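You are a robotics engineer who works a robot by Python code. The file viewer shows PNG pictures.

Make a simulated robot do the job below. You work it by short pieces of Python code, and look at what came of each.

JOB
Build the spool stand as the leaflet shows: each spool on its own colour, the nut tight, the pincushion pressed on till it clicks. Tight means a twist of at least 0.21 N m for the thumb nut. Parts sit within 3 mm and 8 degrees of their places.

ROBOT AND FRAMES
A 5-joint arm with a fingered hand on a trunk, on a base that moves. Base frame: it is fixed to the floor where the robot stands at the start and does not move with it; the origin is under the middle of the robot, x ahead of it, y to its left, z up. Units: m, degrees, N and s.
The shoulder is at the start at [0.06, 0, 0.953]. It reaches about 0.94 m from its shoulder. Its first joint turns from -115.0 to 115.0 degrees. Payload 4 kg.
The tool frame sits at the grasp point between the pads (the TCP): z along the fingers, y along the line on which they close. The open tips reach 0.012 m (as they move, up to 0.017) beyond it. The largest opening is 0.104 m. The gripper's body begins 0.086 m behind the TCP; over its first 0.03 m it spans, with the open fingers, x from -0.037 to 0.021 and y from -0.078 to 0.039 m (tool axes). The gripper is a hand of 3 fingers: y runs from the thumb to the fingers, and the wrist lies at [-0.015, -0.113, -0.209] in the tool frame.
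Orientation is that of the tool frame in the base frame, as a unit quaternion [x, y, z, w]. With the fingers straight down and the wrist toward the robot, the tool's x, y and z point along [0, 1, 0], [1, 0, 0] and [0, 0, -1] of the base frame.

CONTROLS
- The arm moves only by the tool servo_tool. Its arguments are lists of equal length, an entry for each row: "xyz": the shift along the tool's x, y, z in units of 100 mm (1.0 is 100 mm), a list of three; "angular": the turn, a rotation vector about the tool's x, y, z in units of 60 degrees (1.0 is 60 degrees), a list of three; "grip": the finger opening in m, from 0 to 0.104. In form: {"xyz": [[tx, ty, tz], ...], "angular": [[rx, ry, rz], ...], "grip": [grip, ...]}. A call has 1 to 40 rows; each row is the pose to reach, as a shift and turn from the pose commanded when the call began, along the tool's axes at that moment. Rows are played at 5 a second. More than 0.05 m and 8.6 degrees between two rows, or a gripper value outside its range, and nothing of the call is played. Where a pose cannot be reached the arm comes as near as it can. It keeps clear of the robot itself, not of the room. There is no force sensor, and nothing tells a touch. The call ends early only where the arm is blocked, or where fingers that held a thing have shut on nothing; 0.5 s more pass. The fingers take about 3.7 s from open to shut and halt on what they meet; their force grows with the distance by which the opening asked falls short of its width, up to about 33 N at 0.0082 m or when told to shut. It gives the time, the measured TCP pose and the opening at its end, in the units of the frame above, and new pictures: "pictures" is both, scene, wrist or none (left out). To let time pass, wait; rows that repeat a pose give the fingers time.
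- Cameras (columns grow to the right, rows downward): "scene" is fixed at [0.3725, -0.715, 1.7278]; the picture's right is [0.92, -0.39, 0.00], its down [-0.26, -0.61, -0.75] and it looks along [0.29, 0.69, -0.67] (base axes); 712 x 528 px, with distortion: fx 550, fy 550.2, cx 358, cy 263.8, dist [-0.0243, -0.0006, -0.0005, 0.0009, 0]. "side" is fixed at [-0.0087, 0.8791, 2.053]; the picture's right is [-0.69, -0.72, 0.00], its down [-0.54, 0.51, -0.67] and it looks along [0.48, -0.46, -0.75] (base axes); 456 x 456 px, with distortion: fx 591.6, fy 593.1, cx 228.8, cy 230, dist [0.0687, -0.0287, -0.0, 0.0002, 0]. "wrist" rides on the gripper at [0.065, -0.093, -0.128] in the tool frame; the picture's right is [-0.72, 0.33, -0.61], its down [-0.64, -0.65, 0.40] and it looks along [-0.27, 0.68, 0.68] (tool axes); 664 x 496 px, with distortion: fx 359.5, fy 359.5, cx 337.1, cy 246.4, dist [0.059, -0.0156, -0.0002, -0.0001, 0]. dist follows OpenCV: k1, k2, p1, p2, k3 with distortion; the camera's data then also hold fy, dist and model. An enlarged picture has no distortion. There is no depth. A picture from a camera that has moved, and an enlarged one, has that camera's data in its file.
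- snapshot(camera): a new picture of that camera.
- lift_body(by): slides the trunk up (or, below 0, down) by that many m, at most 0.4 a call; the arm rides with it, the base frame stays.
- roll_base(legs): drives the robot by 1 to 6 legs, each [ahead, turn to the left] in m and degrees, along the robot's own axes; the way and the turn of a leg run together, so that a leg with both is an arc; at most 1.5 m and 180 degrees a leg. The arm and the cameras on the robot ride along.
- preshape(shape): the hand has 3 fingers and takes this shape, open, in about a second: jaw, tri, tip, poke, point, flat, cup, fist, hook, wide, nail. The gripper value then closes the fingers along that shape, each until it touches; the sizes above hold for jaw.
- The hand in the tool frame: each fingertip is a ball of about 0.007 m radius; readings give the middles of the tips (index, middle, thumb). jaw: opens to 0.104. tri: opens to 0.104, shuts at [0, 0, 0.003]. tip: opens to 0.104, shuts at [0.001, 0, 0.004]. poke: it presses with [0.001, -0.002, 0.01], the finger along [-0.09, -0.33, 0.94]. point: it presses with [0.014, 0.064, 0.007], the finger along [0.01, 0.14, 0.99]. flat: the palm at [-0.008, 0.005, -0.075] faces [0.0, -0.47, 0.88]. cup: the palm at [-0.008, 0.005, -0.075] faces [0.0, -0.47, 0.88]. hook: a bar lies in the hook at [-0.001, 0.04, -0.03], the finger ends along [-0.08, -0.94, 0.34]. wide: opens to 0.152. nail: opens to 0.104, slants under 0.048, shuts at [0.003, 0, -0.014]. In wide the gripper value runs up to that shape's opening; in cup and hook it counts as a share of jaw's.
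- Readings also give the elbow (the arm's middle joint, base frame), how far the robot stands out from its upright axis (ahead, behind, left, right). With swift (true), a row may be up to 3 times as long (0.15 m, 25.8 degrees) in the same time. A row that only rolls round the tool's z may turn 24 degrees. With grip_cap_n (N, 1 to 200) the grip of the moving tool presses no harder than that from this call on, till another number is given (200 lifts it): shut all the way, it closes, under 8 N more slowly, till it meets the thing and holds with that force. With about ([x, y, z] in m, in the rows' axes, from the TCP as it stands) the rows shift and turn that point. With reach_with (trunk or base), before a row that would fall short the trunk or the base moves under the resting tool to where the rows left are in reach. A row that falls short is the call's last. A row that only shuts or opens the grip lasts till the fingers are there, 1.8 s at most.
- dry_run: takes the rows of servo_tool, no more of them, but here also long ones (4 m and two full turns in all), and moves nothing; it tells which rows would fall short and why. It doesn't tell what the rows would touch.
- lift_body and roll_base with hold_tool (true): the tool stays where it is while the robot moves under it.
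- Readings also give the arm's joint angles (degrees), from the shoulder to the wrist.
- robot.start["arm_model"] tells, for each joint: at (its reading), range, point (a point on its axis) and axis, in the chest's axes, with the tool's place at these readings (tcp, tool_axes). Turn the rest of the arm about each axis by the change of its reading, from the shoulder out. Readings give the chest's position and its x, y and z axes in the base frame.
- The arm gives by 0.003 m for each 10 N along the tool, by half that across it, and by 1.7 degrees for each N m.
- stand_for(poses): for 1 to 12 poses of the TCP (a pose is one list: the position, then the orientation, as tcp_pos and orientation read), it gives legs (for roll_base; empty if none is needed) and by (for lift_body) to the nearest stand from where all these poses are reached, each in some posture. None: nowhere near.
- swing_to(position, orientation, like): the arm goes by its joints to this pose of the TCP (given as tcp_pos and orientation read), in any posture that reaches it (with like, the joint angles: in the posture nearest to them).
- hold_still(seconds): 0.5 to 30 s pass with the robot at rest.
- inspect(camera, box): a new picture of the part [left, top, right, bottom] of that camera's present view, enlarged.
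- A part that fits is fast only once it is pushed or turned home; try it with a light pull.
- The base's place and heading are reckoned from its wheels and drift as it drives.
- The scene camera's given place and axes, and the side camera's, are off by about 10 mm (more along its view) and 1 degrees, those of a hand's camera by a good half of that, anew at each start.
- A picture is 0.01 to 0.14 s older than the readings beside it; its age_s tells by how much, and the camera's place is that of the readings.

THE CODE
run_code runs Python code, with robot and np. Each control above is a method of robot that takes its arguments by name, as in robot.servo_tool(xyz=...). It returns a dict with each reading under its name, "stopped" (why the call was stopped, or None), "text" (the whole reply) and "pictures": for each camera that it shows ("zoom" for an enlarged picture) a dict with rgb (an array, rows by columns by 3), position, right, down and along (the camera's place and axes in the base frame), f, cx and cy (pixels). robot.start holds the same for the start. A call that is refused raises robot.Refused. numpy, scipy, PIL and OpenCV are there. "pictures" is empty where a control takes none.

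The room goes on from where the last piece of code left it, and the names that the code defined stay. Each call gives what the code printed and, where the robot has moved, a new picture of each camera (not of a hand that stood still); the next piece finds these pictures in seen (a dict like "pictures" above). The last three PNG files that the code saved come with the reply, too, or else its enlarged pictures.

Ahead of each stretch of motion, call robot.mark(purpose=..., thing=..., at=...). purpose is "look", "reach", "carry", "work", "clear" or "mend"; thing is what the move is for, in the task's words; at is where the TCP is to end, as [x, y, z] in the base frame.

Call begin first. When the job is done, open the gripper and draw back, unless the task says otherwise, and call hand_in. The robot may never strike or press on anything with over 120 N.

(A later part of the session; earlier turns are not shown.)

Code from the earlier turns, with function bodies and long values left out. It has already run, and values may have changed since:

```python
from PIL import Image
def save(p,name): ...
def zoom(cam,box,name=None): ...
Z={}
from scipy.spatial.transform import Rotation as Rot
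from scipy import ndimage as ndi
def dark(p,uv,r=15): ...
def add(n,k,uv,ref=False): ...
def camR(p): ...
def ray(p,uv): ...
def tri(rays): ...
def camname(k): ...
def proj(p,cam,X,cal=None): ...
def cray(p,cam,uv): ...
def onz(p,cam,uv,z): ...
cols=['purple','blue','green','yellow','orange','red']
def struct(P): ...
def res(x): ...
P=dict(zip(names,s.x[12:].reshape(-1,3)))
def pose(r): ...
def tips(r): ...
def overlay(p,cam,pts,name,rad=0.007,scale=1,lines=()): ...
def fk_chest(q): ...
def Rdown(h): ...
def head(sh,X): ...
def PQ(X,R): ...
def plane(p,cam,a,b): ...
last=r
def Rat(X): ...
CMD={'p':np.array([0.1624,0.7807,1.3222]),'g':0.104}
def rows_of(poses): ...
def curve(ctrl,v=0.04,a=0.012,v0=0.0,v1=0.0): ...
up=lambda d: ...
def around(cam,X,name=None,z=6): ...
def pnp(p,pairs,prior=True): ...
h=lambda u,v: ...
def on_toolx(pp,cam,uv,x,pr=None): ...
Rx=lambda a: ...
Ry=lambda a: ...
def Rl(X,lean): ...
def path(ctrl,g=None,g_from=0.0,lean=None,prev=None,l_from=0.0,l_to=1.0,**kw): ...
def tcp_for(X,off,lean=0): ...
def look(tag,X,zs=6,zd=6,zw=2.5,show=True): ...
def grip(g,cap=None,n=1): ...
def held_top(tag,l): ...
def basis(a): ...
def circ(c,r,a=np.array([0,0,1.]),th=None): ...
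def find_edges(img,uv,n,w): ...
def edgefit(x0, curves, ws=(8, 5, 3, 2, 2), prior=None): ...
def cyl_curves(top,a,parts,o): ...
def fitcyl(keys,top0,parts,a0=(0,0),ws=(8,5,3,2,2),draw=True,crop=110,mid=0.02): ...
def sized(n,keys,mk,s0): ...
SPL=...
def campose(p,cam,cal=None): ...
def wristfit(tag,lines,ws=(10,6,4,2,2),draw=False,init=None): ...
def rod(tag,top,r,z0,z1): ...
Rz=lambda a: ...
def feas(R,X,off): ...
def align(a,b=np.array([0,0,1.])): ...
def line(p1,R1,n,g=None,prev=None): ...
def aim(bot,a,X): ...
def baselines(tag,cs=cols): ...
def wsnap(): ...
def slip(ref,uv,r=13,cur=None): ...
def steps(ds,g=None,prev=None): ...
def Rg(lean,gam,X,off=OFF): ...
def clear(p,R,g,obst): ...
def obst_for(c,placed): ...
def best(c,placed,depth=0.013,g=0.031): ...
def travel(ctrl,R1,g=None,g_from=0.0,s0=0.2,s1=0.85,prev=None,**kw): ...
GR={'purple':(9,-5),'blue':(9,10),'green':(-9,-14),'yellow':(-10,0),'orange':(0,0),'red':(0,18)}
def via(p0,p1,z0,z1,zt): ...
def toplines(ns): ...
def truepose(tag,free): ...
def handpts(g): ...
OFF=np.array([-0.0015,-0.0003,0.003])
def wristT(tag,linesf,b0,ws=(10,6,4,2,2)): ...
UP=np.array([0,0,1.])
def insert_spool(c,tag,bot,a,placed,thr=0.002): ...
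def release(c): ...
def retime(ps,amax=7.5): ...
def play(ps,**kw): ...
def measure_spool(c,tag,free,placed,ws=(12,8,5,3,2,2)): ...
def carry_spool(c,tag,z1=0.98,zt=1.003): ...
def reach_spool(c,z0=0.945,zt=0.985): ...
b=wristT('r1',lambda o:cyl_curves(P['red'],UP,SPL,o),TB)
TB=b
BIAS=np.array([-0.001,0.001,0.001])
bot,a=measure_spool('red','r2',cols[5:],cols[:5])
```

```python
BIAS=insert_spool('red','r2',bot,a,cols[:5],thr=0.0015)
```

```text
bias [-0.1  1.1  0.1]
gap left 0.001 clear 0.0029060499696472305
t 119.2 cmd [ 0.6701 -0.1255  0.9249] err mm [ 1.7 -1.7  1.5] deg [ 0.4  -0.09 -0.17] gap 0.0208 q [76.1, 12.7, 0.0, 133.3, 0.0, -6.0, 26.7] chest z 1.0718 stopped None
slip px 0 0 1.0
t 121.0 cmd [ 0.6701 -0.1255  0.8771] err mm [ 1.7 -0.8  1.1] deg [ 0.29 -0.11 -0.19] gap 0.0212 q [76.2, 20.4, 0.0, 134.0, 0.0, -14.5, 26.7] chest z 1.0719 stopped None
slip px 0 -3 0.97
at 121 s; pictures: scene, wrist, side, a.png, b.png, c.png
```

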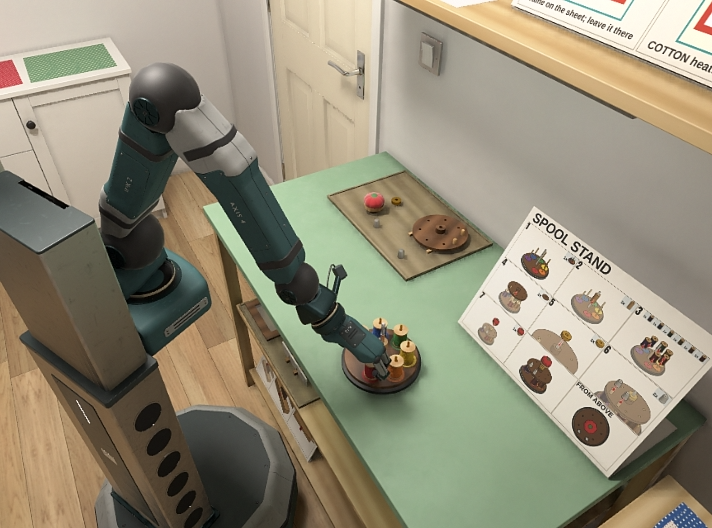

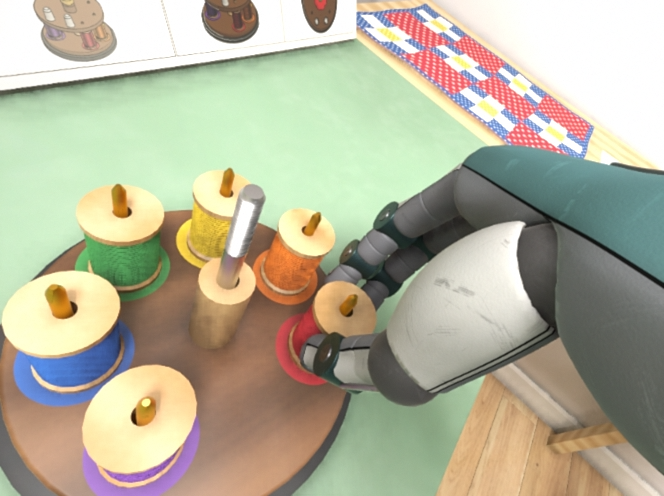

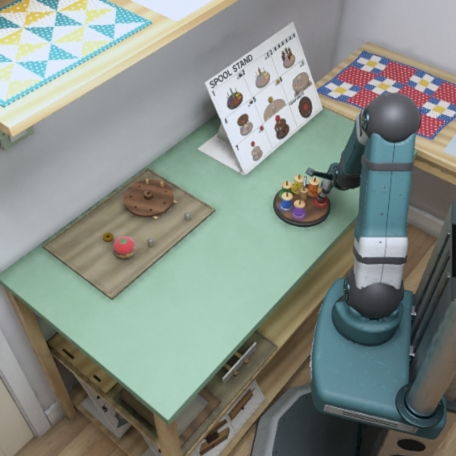

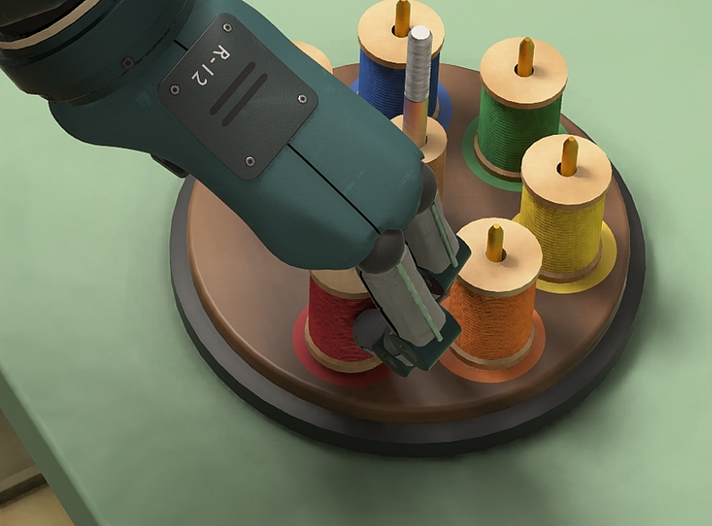

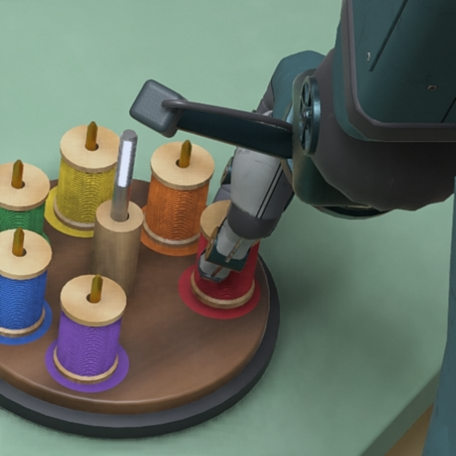

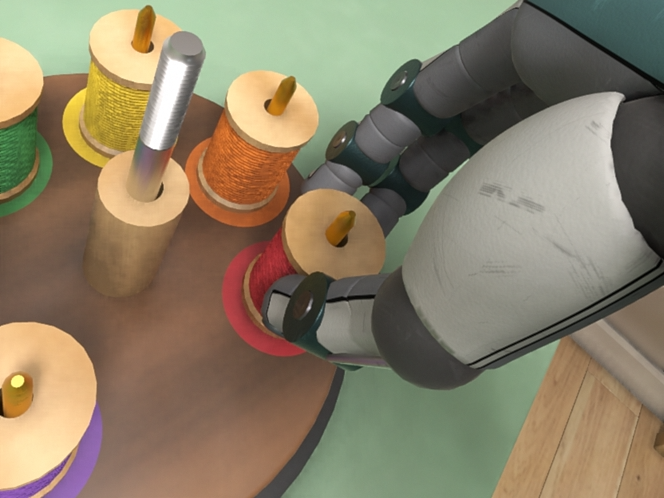

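```python
def sizedP(top,keys,mk,s0):
    x=edgefit(np.r_[top,s0],lambda x:[(Z[k],proj(Z[k],camname(k),L)) for k in keys for L in cyl_curves(x[:3],UP,mk(x[3:]),campose(Z[k],camname(k))[0])],ws=(4,3,2,2),prior=np.array([.003]*(3+len(s0)))); print(np.round(x,5)); return mk(x[3:])
PLT=sizedP(P['hub'],['scene_plate','side_plate'],lambda s:[('full',s[0],0),('full',s[1],0),('side',s[0],0.001,0.013),('front',s[0],s[2]),('full',s[3],s[2]),('front',s[3],s[4])],[0.013,0.0045,0.014,0.073,0.022])
release('red'); TB=np.array([0.002,-0.0005,0.0003])
OFFH=np.array([-0.0015,-0.0005,0.0035])
t,Rt=Rg(0,-15,np.r_[P['hub'][:2],0.8444+0.0095+0.004]-TB,OFFH)
robot.mark(purpose='reach',thing='top plate',at=(t-up(0.004)).tolist())
ps=travel(via(CMD['p'],t,0.958,0.89,0.99),Rt,g=0.036,g_from=0.3,s0=0.28,s1=0.85,a=0.008)
c1=min(clear(p+BIAS,R,g,[(P['post'],.004,.94)]) for p,R,g in ps[2:]); c2=min(clear(p+TB,R,g,[(P['hub'],.013,.8584),(P['hub'],.073,.8444),(P['peg0'],.006,.8586)]) for p,R,g in ps); print(c1,c2); assert c1>0.008 and c2>0.002
play(ps); look('t1',P['hub'],zw=1.6)
b=wristT('t1',lambda o:cyl_curves(P['hub'],UP,PLT,o)+[circ(P['h%d'%i],0.0033) for i in range(6)],TB,ws=(8,5,3,2))
print(CMD['p']+b+np.array(last['fingertips'])@CMD['R'].T-np.r_[P['hub'][:2],0.8444])
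```

```text
edgefit n 456 inl 418 med 0.14
[1.0193 0.2217 0.8584 0.0128 0.0044 0.014  0.0719 0.022 ]
t 122.2 cmd [ 0.6701 -0.1255  0.8771] err mm [ 1.  -1.9  0.1] deg [ 0.29 -0.11 -0.19] gap 0.0304 q [76.2, 20.5, 0.0, 134.0, 0.0, -14.5, 26.7] chest z 1.0718 stopped None
[[0.007, 0.0227, 0.0038], [-0.0106, 0.0232, 0.0044], [0.0015, -0.0234, 0.0029]]
0.037658580724482756 0.004912410552324393
t 127.1 cmd [1.0168 0.2244 0.8606] err mm [ 4.5 -0.1 -1.1] deg [ 0.13  0.02 -0.09] gap 0.0339 q [29.0, 52.1, 0.0, 75.2, 0.0, 13.4, -24.2] chest z 1.0718 stopped None
edgefit n 449 inl 274 med 0.47
true-cmd [ 1.8 -1.8 -0.7]
[[ 0.0205  0.0151  0.0094]
 [ 0.0274 -0.      0.0144]
 [-0.0246 -0.0104  0.0131]]
at 127 s; pictures: scene, wrist, side, a.png, b.png, c.png
```

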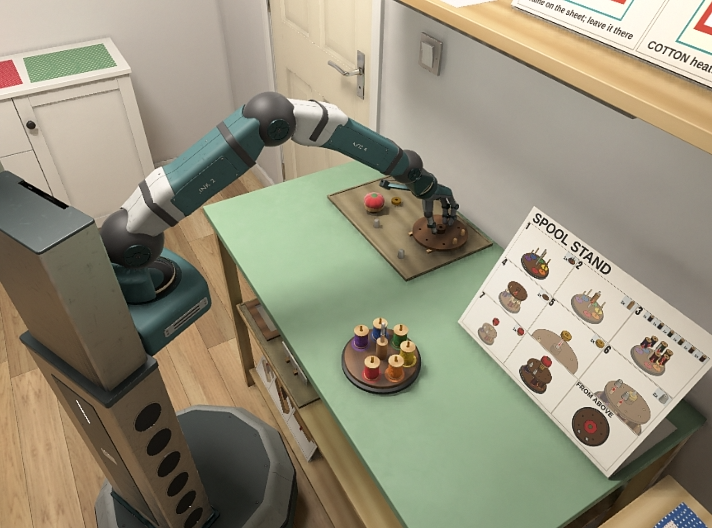

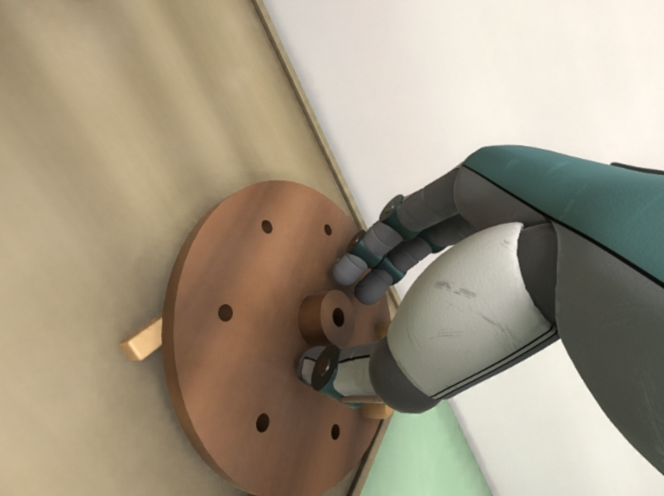

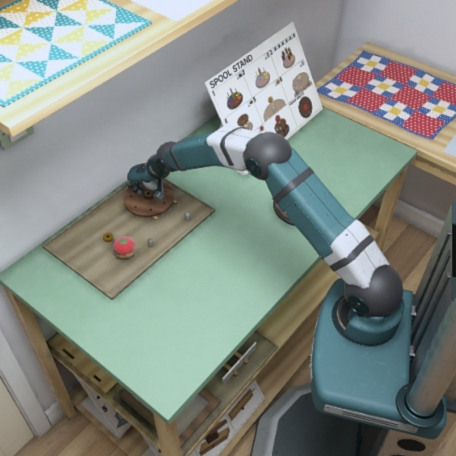

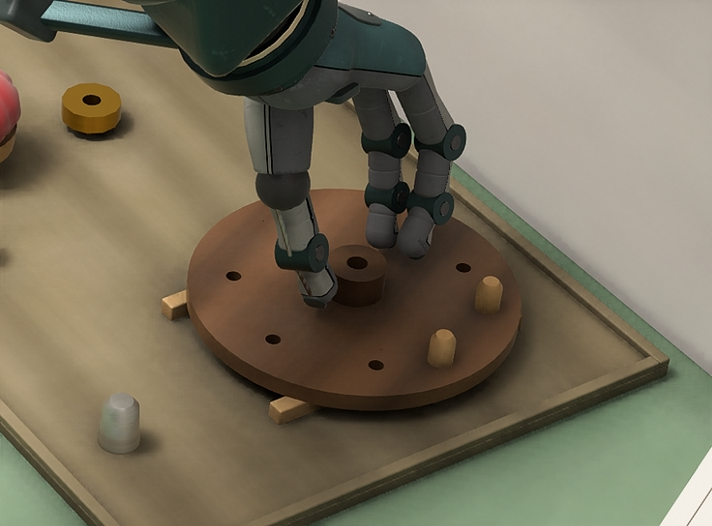

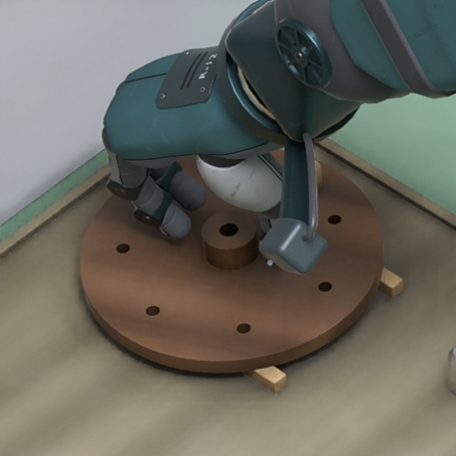

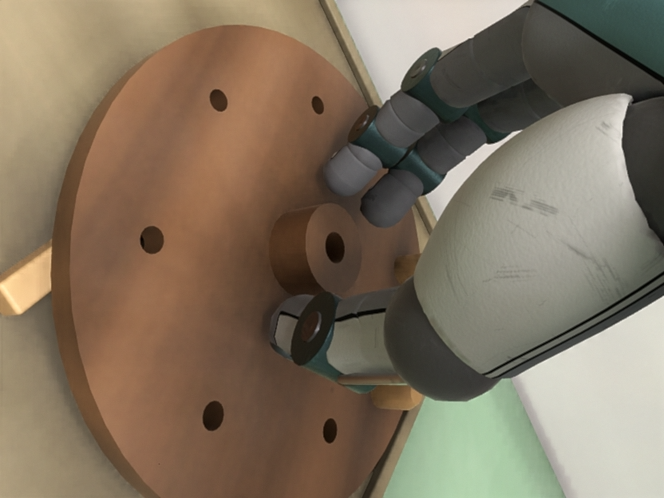

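```python
for l in [[('scene',(381,232)),('side',(176,224)),('wrist',(350,171))],[('scene',(413,242)),('side',(191,196)),('wrist',(385,204))]]:
    x,e=tri([cray(Z[c+'_t1'],c,u) for c,u in l]); print(x-np.r_[P['hub'][:2],0.8444],np.round(e,4),CMD['R'].T@(x-CMD['p']-b))
print(last['fingertips'])
T=CMD['p']+b+np.array(last['fingertips'])@CMD['R'].T
pw=zoom('wrist',[270,240,430,400]); pw['pose']=Z['wrist_t1']['pose']
overlay(pw,'wrist',T,'a.png',scale=2)
```

```text
[0.0209 0.0155 0.0136] [0.0001 0.0004 0.0005] [0.0052 0.0255 0.0006]
[0.0278 0.0004 0.0169] [0.0001 0.0003 0.0004] [-0.0117  0.0259  0.0017]
[[0.0061, 0.0249, 0.0047], [-0.0113, 0.0254, 0.0041], [-0.0006, -0.0265, 0.0026]]
at 127 s; pictures: a.png
```

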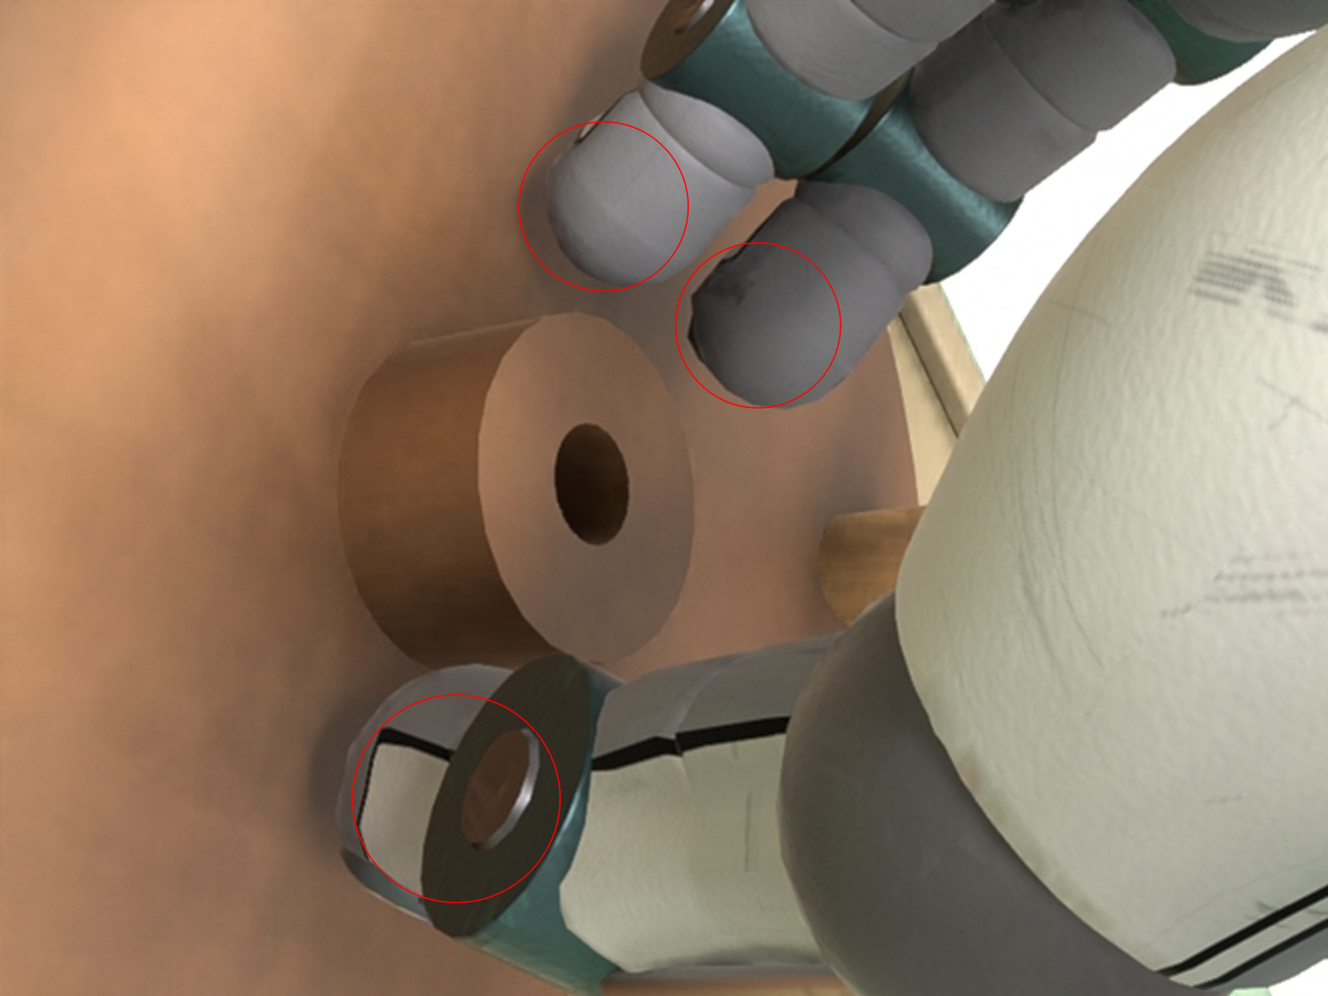

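```python
play(steps([[0,0.0004,-0.0025],[0,0.0005,-0.0038]],g=0.030))
grip(0.0,14,n=2)
look('t2',P['hub'],zw=1.6)
```

```text
t 127.9 cmd [1.0168 0.2249 0.8568] err mm [ 2.7 -2.  -1. ] deg [-0.03 -0.01 -0.07] gap 0.0306 q [29.0, 52.4, 0.0, 75.4, 0.0, 12.8, -24.2] chest z 1.0718 stopped None
t 129.3 cmd [1.0168 0.2249 0.8568] err mm [ 2.6 -1.9 -1. ] deg [ 0.13  0.02 -0.09] gap 0.0181 q [29.0, 52.4, 0.0, 75.4, 0.0, 12.8, -24.2] chest z 1.0718 stopped None
[[0.0057, 0.0171, 0.0039], [-0.0121, 0.016, 0.0036], [-0.0001, -0.0165, 0.003]]
at 129 s; pictures: scene, wrist, side, a.png, b.png, c.png
```

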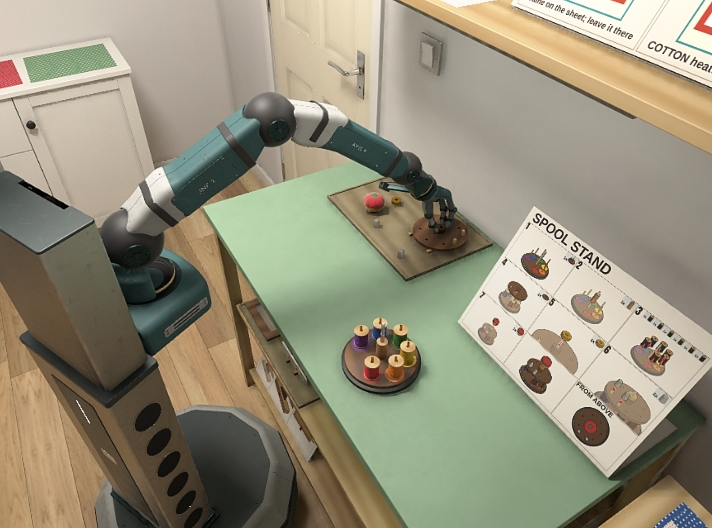

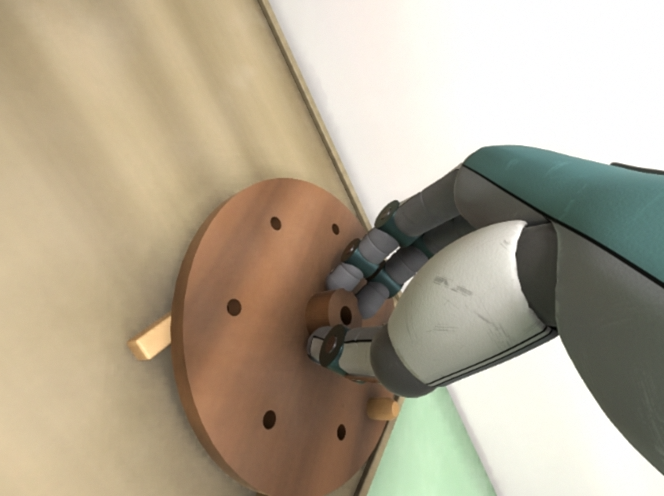

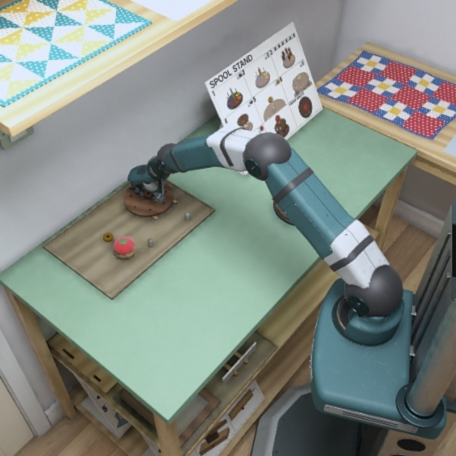

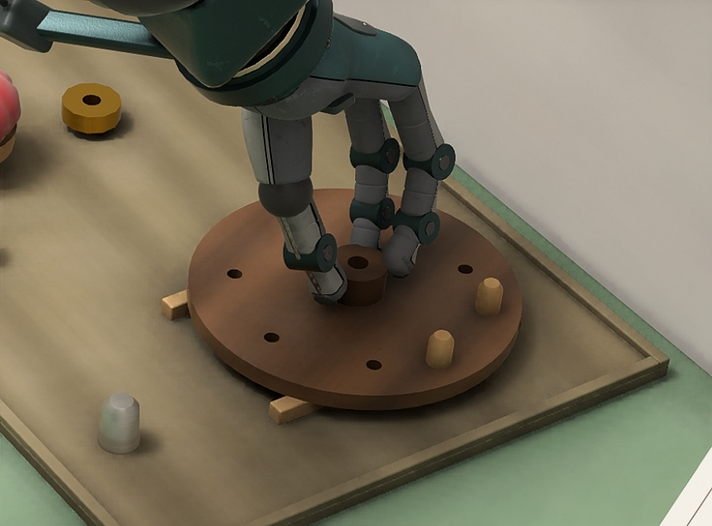

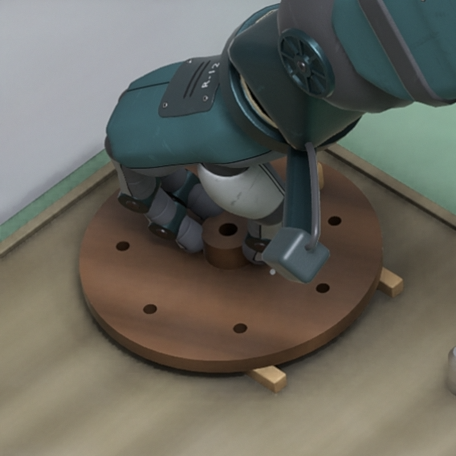

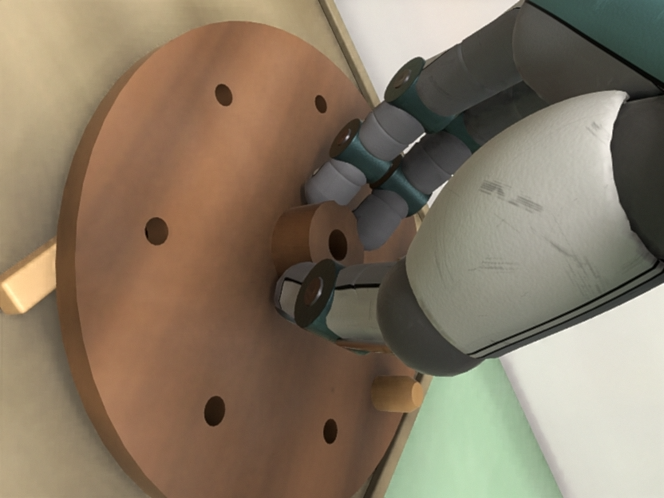

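```python
TB=b; BIAS=np.array([-0.001,0.0015,0.0008])
off=CMD['R'].T@(P['hub']-up(0.022)-CMD['p']-TB)
t,Rt=feas(CMD['R'],P['post']+up(0.008)-BIAS,off)
robot.mark(purpose='carry',thing='top plate',at=(t-up(0.044)).tolist())
play(steps([up(0.003),up(0.010),up(0.02)]))
if slip(Z['wrist_ft2'],(234,307))<8:
    r=play(travel(via(CMD['p'],t,0.90,t[2]+0.003,0.99),Rt,v=0.032,a=0.007)); print(r['fingertips'])
    slip(Z['wrist_ft2'],(234,307))
    look('t3',P['post']+up(0.0),zs=5,zd=5,zw=1.3)
```

```text
t 130.4 cmd [1.0168 0.2249 0.8768] err mm [ 0.9 -0.7  1.5] deg [ 0.13  0.02 -0.09] gap 0.0171 q [29.0, 50.1, 0.0, 75.7, 0.0, 14.7, -24.2] chest z 1.0718 stopped None
slip px 1 -1 0.99
t 135.1 cmd [ 0.708  -0.0863  0.9667] err mm [ 3.3 -1.9  1.1] deg [-0.01  0.27  0.13] gap 0.0163 q [66.0, 8.9, 0.0, 127.2, 0.0, 4.5, -23.7] chest z 1.0718 stopped None
[[0.0055, 0.0165, 0.0033], [-0.0116, 0.0154, 0.0039], [-0.0001, -0.0165, 0.003]]
slip px -1 0 0.98
at 135 s; pictures: scene, wrist, side, a.png, b.png, c.png
```

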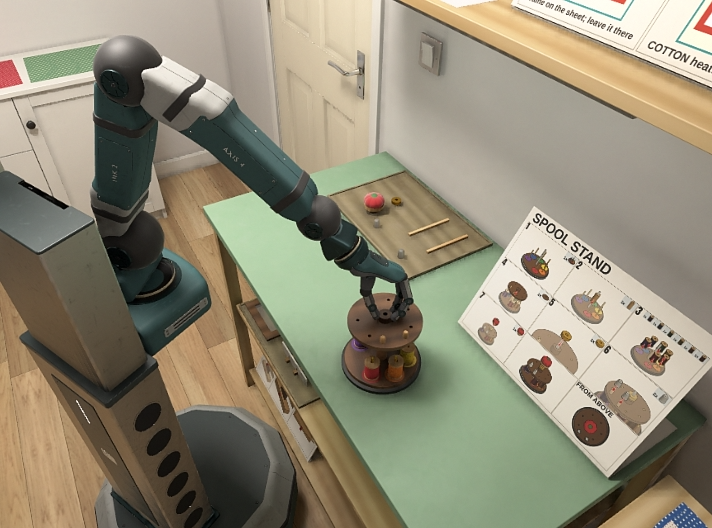

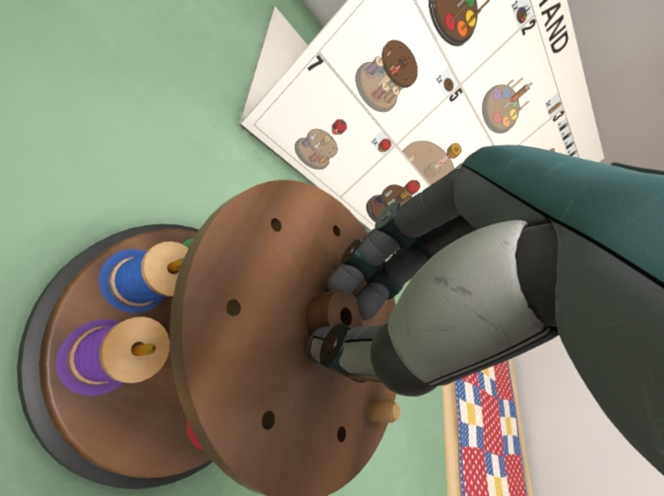

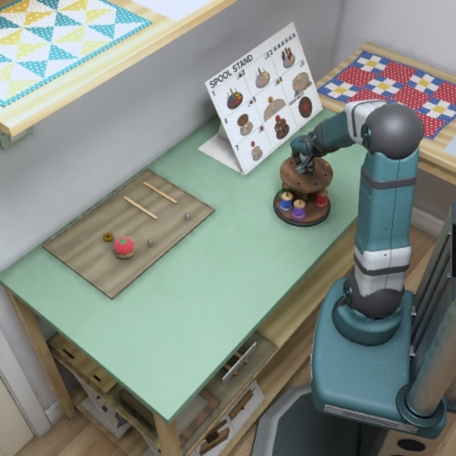

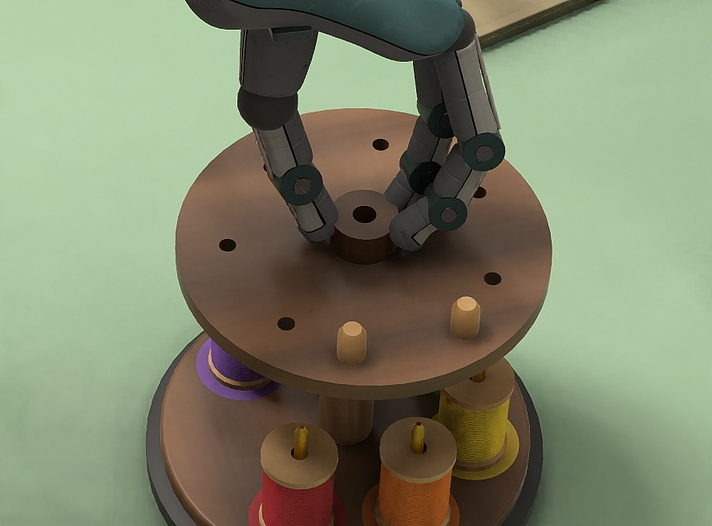

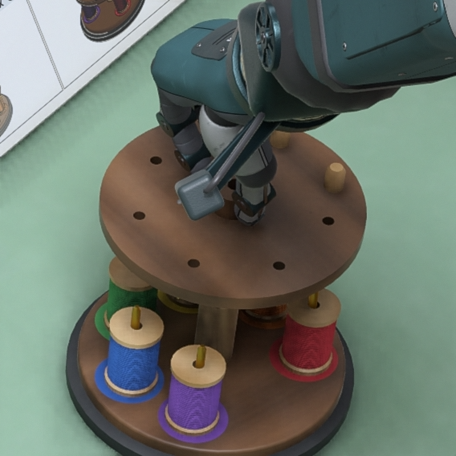

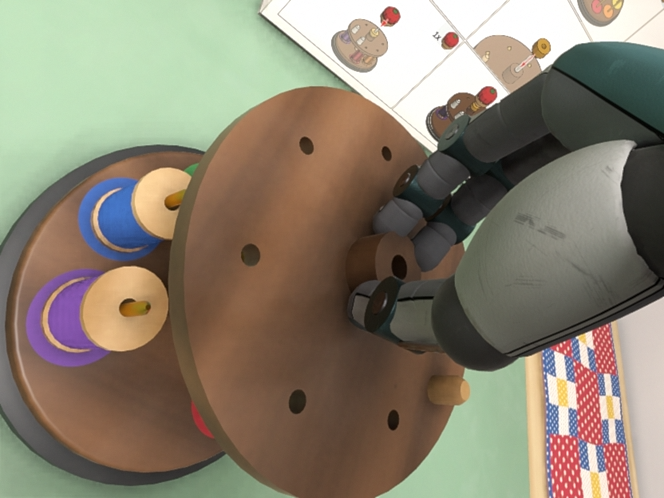

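```python
def plate_lines(x,o):
    R=align(UP,np.array([x[3],x[4],1.])/np.linalg.norm([x[3],x[4],1.]))@Rot.from_rotvec([0,0,x[5]]).as_matrix(); a=R[:,2]
    L=cyl_curves(x[:3],a,[('full',0.0044,0),('full',0.0719,0.014),('front',0.0719,0.022)],o)
    for i in range(1,7):
        th=2*np.pi*i/7; L.append(circ(x[:3]+R@[0.052*np.cos(th),0.052*np.sin(th),-0.014],0.0032,a,np.linspace(0,2*np.pi,17)))
    return L
GAP=np.degrees(np.angle(np.mean([complex(*(P['ft_'+c]-P['post'])[:2])*np.exp(2j*np.pi*(i+1)/7) for i,c in enumerate(cols)])))%360
def fitplate(tag,top0,ang0,cams=('scene','side'),search=True):
    keys=[c+'_'+tag for c in cams]
    top,a=fitcyl(keys,top0,[('full',0.0719,0.014),('front',0.0719,0.022),('full',0.0044,0)],ws=(6,5,3,2),draw=False)
    x=np.r_[top,a[:2]/a[2],np.radians(ang0)]
    if search:
        def darkness(th):
            s=0
            for k in keys:
                uv=np.array([proj(Z[k],camname(k),L[:-1].mean(0)) for L in plate_lines(np.r_[x[:5],th],campose(Z[k],camname(k))[0])[3:]])
                g=ndi.gaussian_filter(Z[k]['rgb'][...,0].astype(float),2); s+=ndi.map_coordinates(g,[uv[:,1],uv[:,0]],order=1).sum()
            return s
        ths=np.radians(ang0+np.arange(-20,20.1,1)); x[5]=ths[np.argmin([darkness(t) for t in ths])]
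    x=edgefit(x,lambda x:[(Z[k],proj(Z[k],camname(k),L)) for k in keys for L in plate_lines(x,campose(Z[k],camname(k))[0])],ws=(4,3,2,2))
    ims=[overlay(Z[k],camname(k),[],None,lines=plate_lines(x,campose(Z[k],camname(k))[0]))[:456] for k in keys]; Image.fromarray(np.hstack(ims)).save('fit.png')
    a=np.array([x[3],x[4],1.]); a/=np.linalg.norm(a); bot=x[:3]-a*0.022; ang=np.degrees(x[5])%360
    print('bot',bot,'bot-post',((bot-P['post'])*1000).round(1),'tilt deg',np.degrees(a[:2]).round(2),'gap dir',round(ang,1),'to turn',round(GAP-ang,1)); return bot,a,ang
def fitbase(tag,cams=('scene','side')):
    keys=[c+'_'+tag for c in cams]
    def curves(x):
        R=Rot.from_rotvec([0,0,x[2]]).as_matrix(); out=[]
        for k in keys:
            o=campose(Z[k],camname(k))[0]
            for c in cols:
                f=P['post']+R@(P['ft_'+c]-P['post'])+np.r_[x[:2],0]
                out+=[(Z[k],proj(Z[k],camname(k),L)) for L in cyl_curves(f,UP,[('front',0.0195,0)],o)]
        return out
    x=edgefit(np.zeros(3),curves,ws=(3,2,2)); print('base shift mm',(x[:2]*1000).round(2),'deg',np.degrees(x[2]).round(2)); return x
print(GAP); fitbase('t3')
bot,a,ang=fitplate('t3',P['post']+up(0.03),263)
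```

```text
171.94643699201552
edgefit n 193 inl 172 med 0.01
base shift mm [-0.04  0.03] deg 0.01
edgefit n 225 inl 205 med 0.2
edgefit n 401 inl 368 med 0.23
bot [ 0.708  -0.0894  0.9472] bot-post [ 1.4 -3.   7.3] tilt deg [-0.33  0.78] gap dir 262.7 to turn -90.7
at 135 s; pictures: fit.png
```

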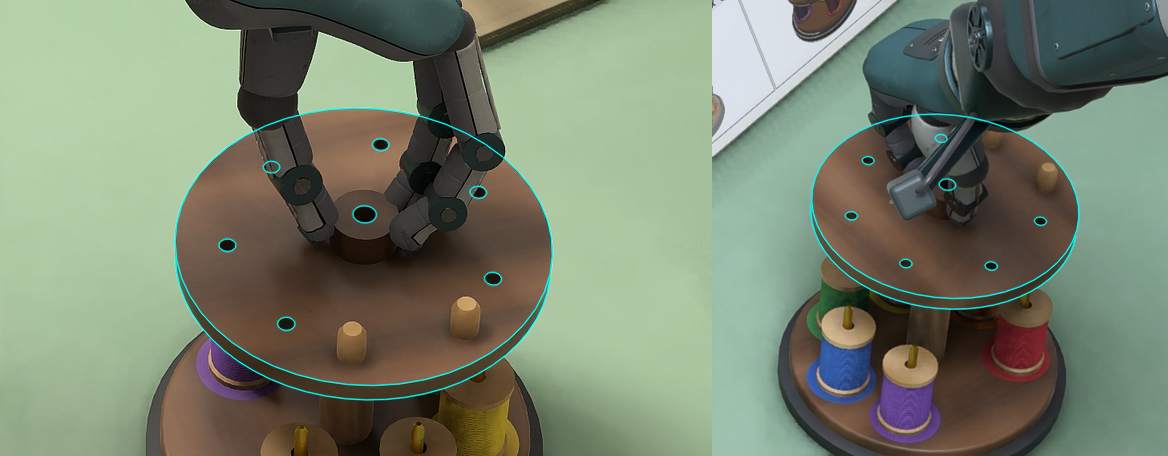

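```python
p1,R1=aim(bot,a,P['post']+up(0.002))
play(line(p1,R1,3))
look('t4',P['post'],zs=5,zd=5,zw=1.3,show=False)
bot,a,ang=fitplate('t4',P['post']+up(0.024),263)
```

```text
t 136.2 cmd [ 0.7068 -0.0836  0.9615] err mm [ 3.  -1.5 -0.5] deg [-0.08  0.11  0.24] gap 0.0163 q [65.9, 9.3, 0.0, 127.6, 0.0, 4.2, -22.9] chest z 1.0718 stopped None
edgefit n 229 inl 209 med 0.23
edgefit n 406 inl 371 med 0.24
bot [ 0.7062 -0.0869  0.9411] bot-post [-0.4 -0.5  1.2] tilt deg [-0.09  0.07] gap dir 262.2 to turn -90.2
at 136 s; pictures: scene, wrist, side, fit.png
```

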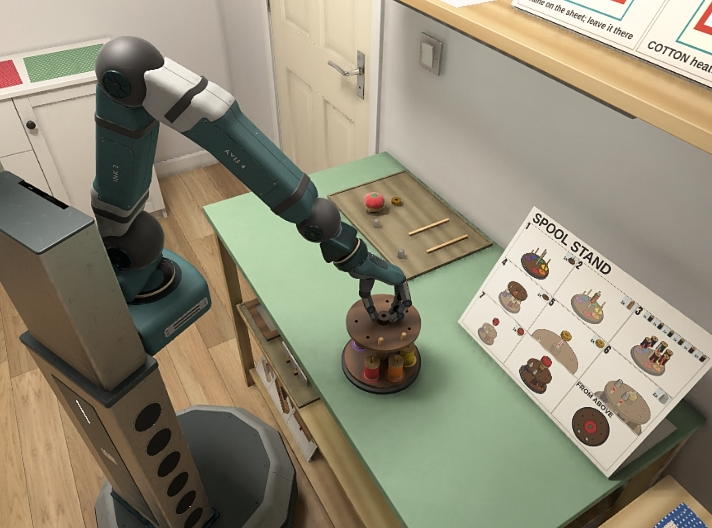

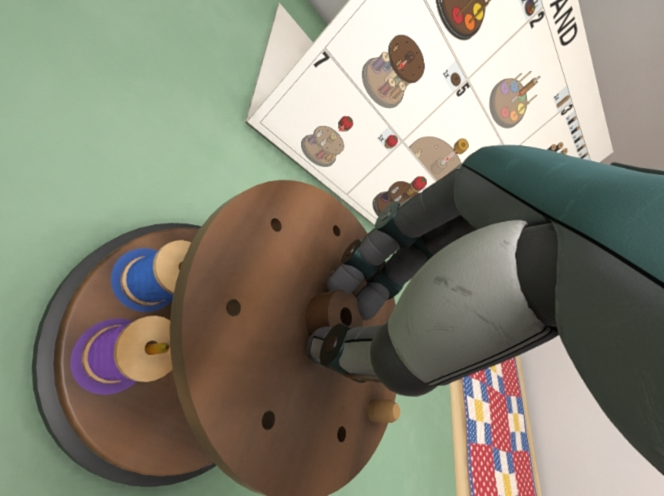

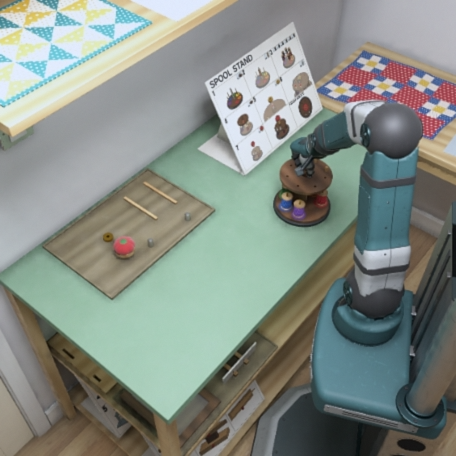

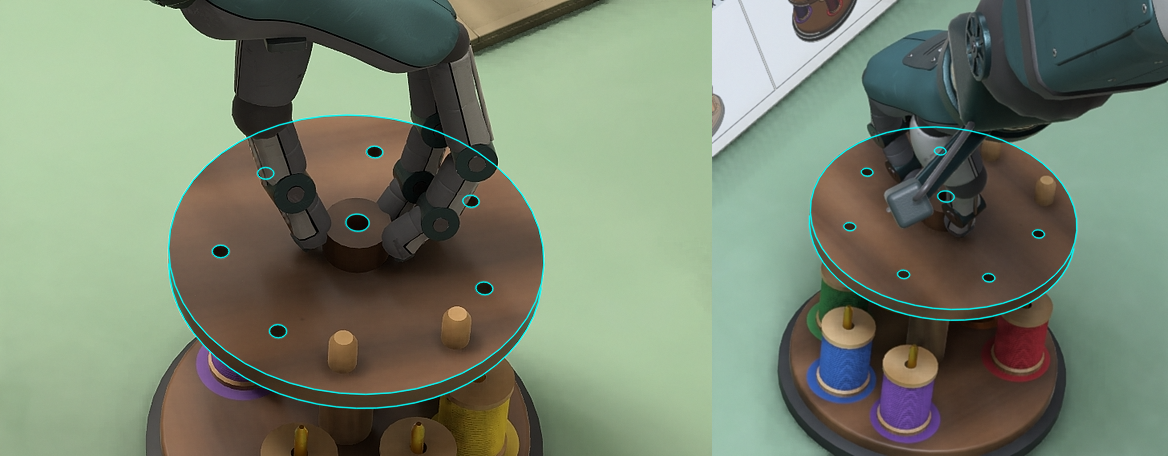

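```python
e=np.r_[(P['post']-bot)[:2],0]; zend=CMD['p'][2]-(bot[2]-0.9045)
play(steps([e+up(-0.0005),e-up(0.003),e-up(0.006),e-up(0.009)]))
if slip(Z['wrist_ft4'],(234,307))<4:
    play(steps(curve([[0,0,0],[0,0,zend-CMD['p'][2]]],v=0.008,a=0.004)))
look('t5',P['post']-up(0.03),zs=5,zd=5,zw=1.3)
bot,a,ang=fitplate('t5',np.r_[P['post'][:2],0.9265],262); fitbase('t5')
```

```text
t 137.9 cmd [ 0.7072 -0.083   0.9525] err mm [ 3.2 -0.1 -0.4] deg [-0.17  0.2   0.09] gap 0.0162 q [65.7, 10.2, 0.0, 128.3, 0.0, 2.5, -22.8] chest z 1.0719 stopped None
slip px -1 0 0.98
t 139.3 cmd [ 0.7072 -0.083   0.9249] err mm [ 1.9 -0.4  3.3] deg [-0.24  0.13  0.26] gap 0.0165 q [65.7, 13.4, 0.0, 129.3, 0.0, -1.7, -22.8] chest z 1.0718 stopped None
edgefit n 220 inl 169 med 0.23
edgefit n 390 inl 332 med 0.24
bot [ 0.7059 -0.0863  0.9082] bot-post [ -0.7   0.1 -31.7] tilt deg [0.63 1.5 ] gap dir 262.7 to turn -90.7
edgefit n 172 inl 161 med 0.0
base shift mm [-0.03  0.05] deg -0.02
at 139 s; pictures: scene, wrist, side, b.png, c.png, fit.png
```

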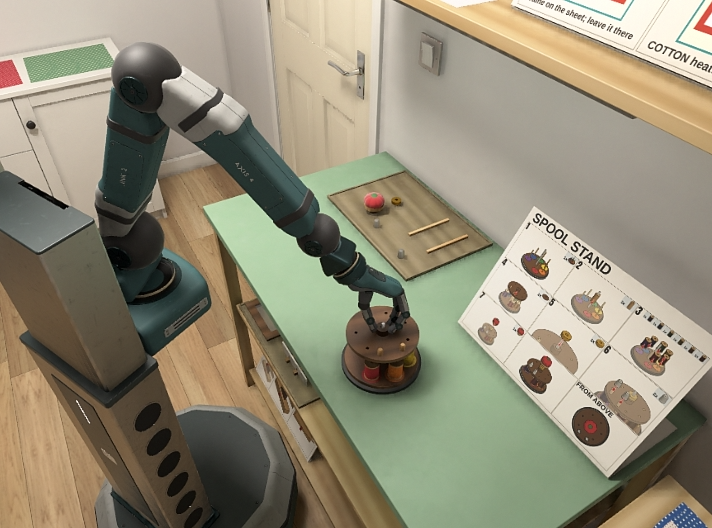

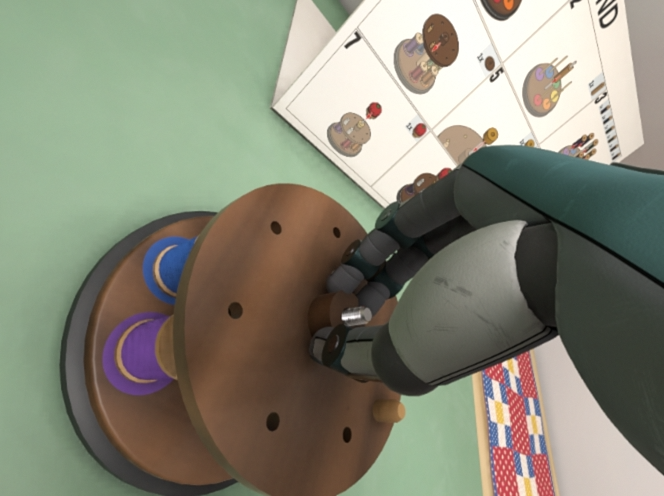

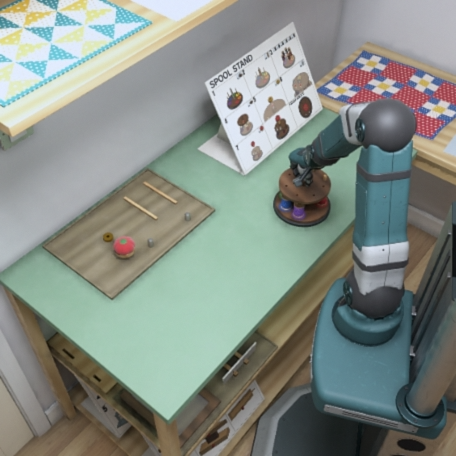

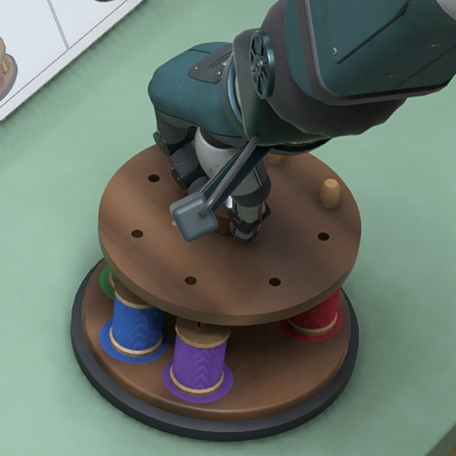

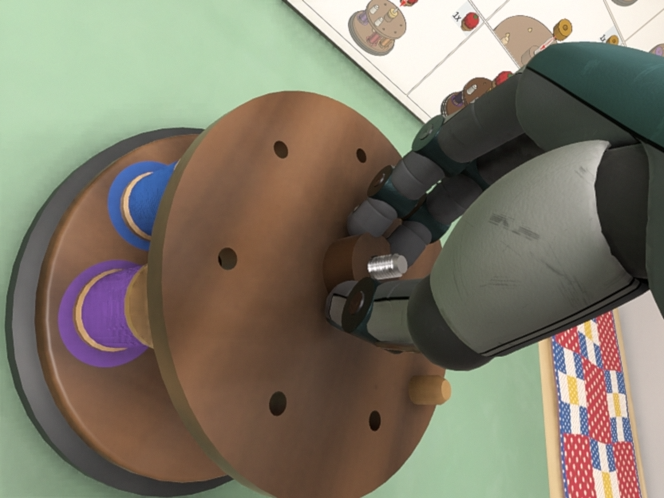

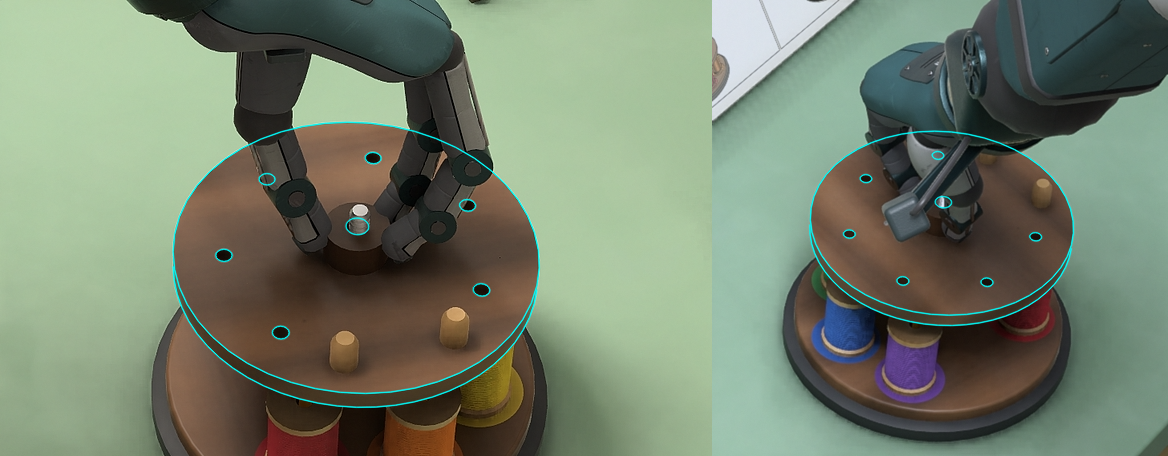

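```python
def plate_x(bot,a,ang): return np.r_[bot+a*0.022,a[:2]/a[2],np.radians(ang)]
xp=plate_x(bot,a,ang)
b=wristT('t5',lambda o:plate_lines(xp,o)[1:],np.array([0,0,0.003]),ws=(8,5,3,2))
C=bot+a*0.0175; offc=CMD['R'].T@(C-CMD['p']-b); print('pivot in tool',offc)
print(CMD['p']+b+np.array(last['fingertips'])@CMD['R'].T-(bot+a*0.008))
def lg(R):
    lean=np.degrees(np.arcsin(R[2,1])); gam=np.degrees(np.arctan2(R[2,0],-R[2,2])); return lean,gam,np.degrees(np.arctan2(R[1,1],R[0,1]))
print(lg(CMD['R']),lg(Rg(0,-15,C)[1]))
for g in (-15,0,10,15,18,20,22): print(g,lg(Rg(0,g,C,offc)[1]))
```

```text
edgefit n 145 inl 111 med 0.43
true-cmd [-1.4  1.2  3.1]
pivot in tool [-0.0031  0.0013  0.0032]
[[ 0.0169  0.0044  0.0071]
 [ 0.0116 -0.0115  0.0108]
 [-0.0159  0.0068  0.009 ]]
(np.float64(-0.5094298207183652), np.float64(-14.3241634104749), np.float64(-14.569616077495944)) (np.float64(0.0), np.float64(-15.000000000000002), np.float64(-13.893925496082737))
-15 (np.float64(0.0), np.float64(-14.999999999999998), np.float64(-13.823423462074967))
0 (np.float64(0.0), np.float64(0.0), np.float64(-34.669726441199565))
10 (np.float64(0.0), np.float64(9.999999999999998), np.float64(-48.80881660254894))
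15 (np.float64(0.0), np.float64(14.999999999999998), np.float64(-55.266764814237824))
18 (np.float64(0.0), np.float64(18.0), np.float64(-58.85690356113784))
20 (np.float64(0.0), np.float64(19.999999999999996), np.float64(-61.12085582917084))
22 (np.float64(0.0), np.float64(22.0), np.float64(-63.27817968432295))
at 139 s; pictures: none, as the robot has not moved
```

```python
def twist(C,off,g0,g1,n,lean=0,grip_=None,ease=True,prev=None):
    out=[]
    for s in np.linspace(0,1,n+1)[1:]:
        if ease: s=0.5*s+0.5*s*s*(3-2*s)
        p,R=Rg(lean,g0+(g1-g0)*s,C,off); out.append((p,R,CMD['g'] if grip_ is None else grip_))
    return (prev or [])+out
Cc=np.r_[P['post'][:2]-b[:2],C[2]-0.001]
robot.mark(purpose='work',thing='top plate',at=Rg(0,20,Cc,offc)[0].tolist())
r=play(twist(Cc,offc,-14.3,2,6),grip_cap_n=6); print(r['fingertips'])
look('t6',P['post']-up(0.03),zs=5,zd=5,zw=1.3)
bot,a,ang=fitplate('t6',np.r_[P['post'][:2],0.929],242); fitbase('t6')
```

```text
t 141.0 cmd [ 0.7088 -0.0844  0.9279] err mm [ 2.4 -1.7  1.1] deg [ 0.07 -0.05 -0.07] gap 0.0165 q [67.8, 13.7, 0.0, 128.0, 0.0, 1.3, 3.4] chest z 1.0718 stopped None
[[0.0055, 0.0165, 0.0033], [-0.0108, 0.0173, 0.0053], [-0.0009, -0.0165, 0.0038]]
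edgefit n 212 inl 174 med 0.25
edgefit n 387 inl 346 med 0.25
bot [ 0.7065 -0.0859  0.9078] bot-post [ -0.1   0.5 -32.1] tilt deg [-2.19 -3.  ] gap dir 239.8 to turn -67.9
edgefit n 177 inl 161 med 0.01
base shift mm [-0.03  0.05] deg -0.03
at 141 s; pictures: scene, wrist, side, b.png, c.png, fit.png
```

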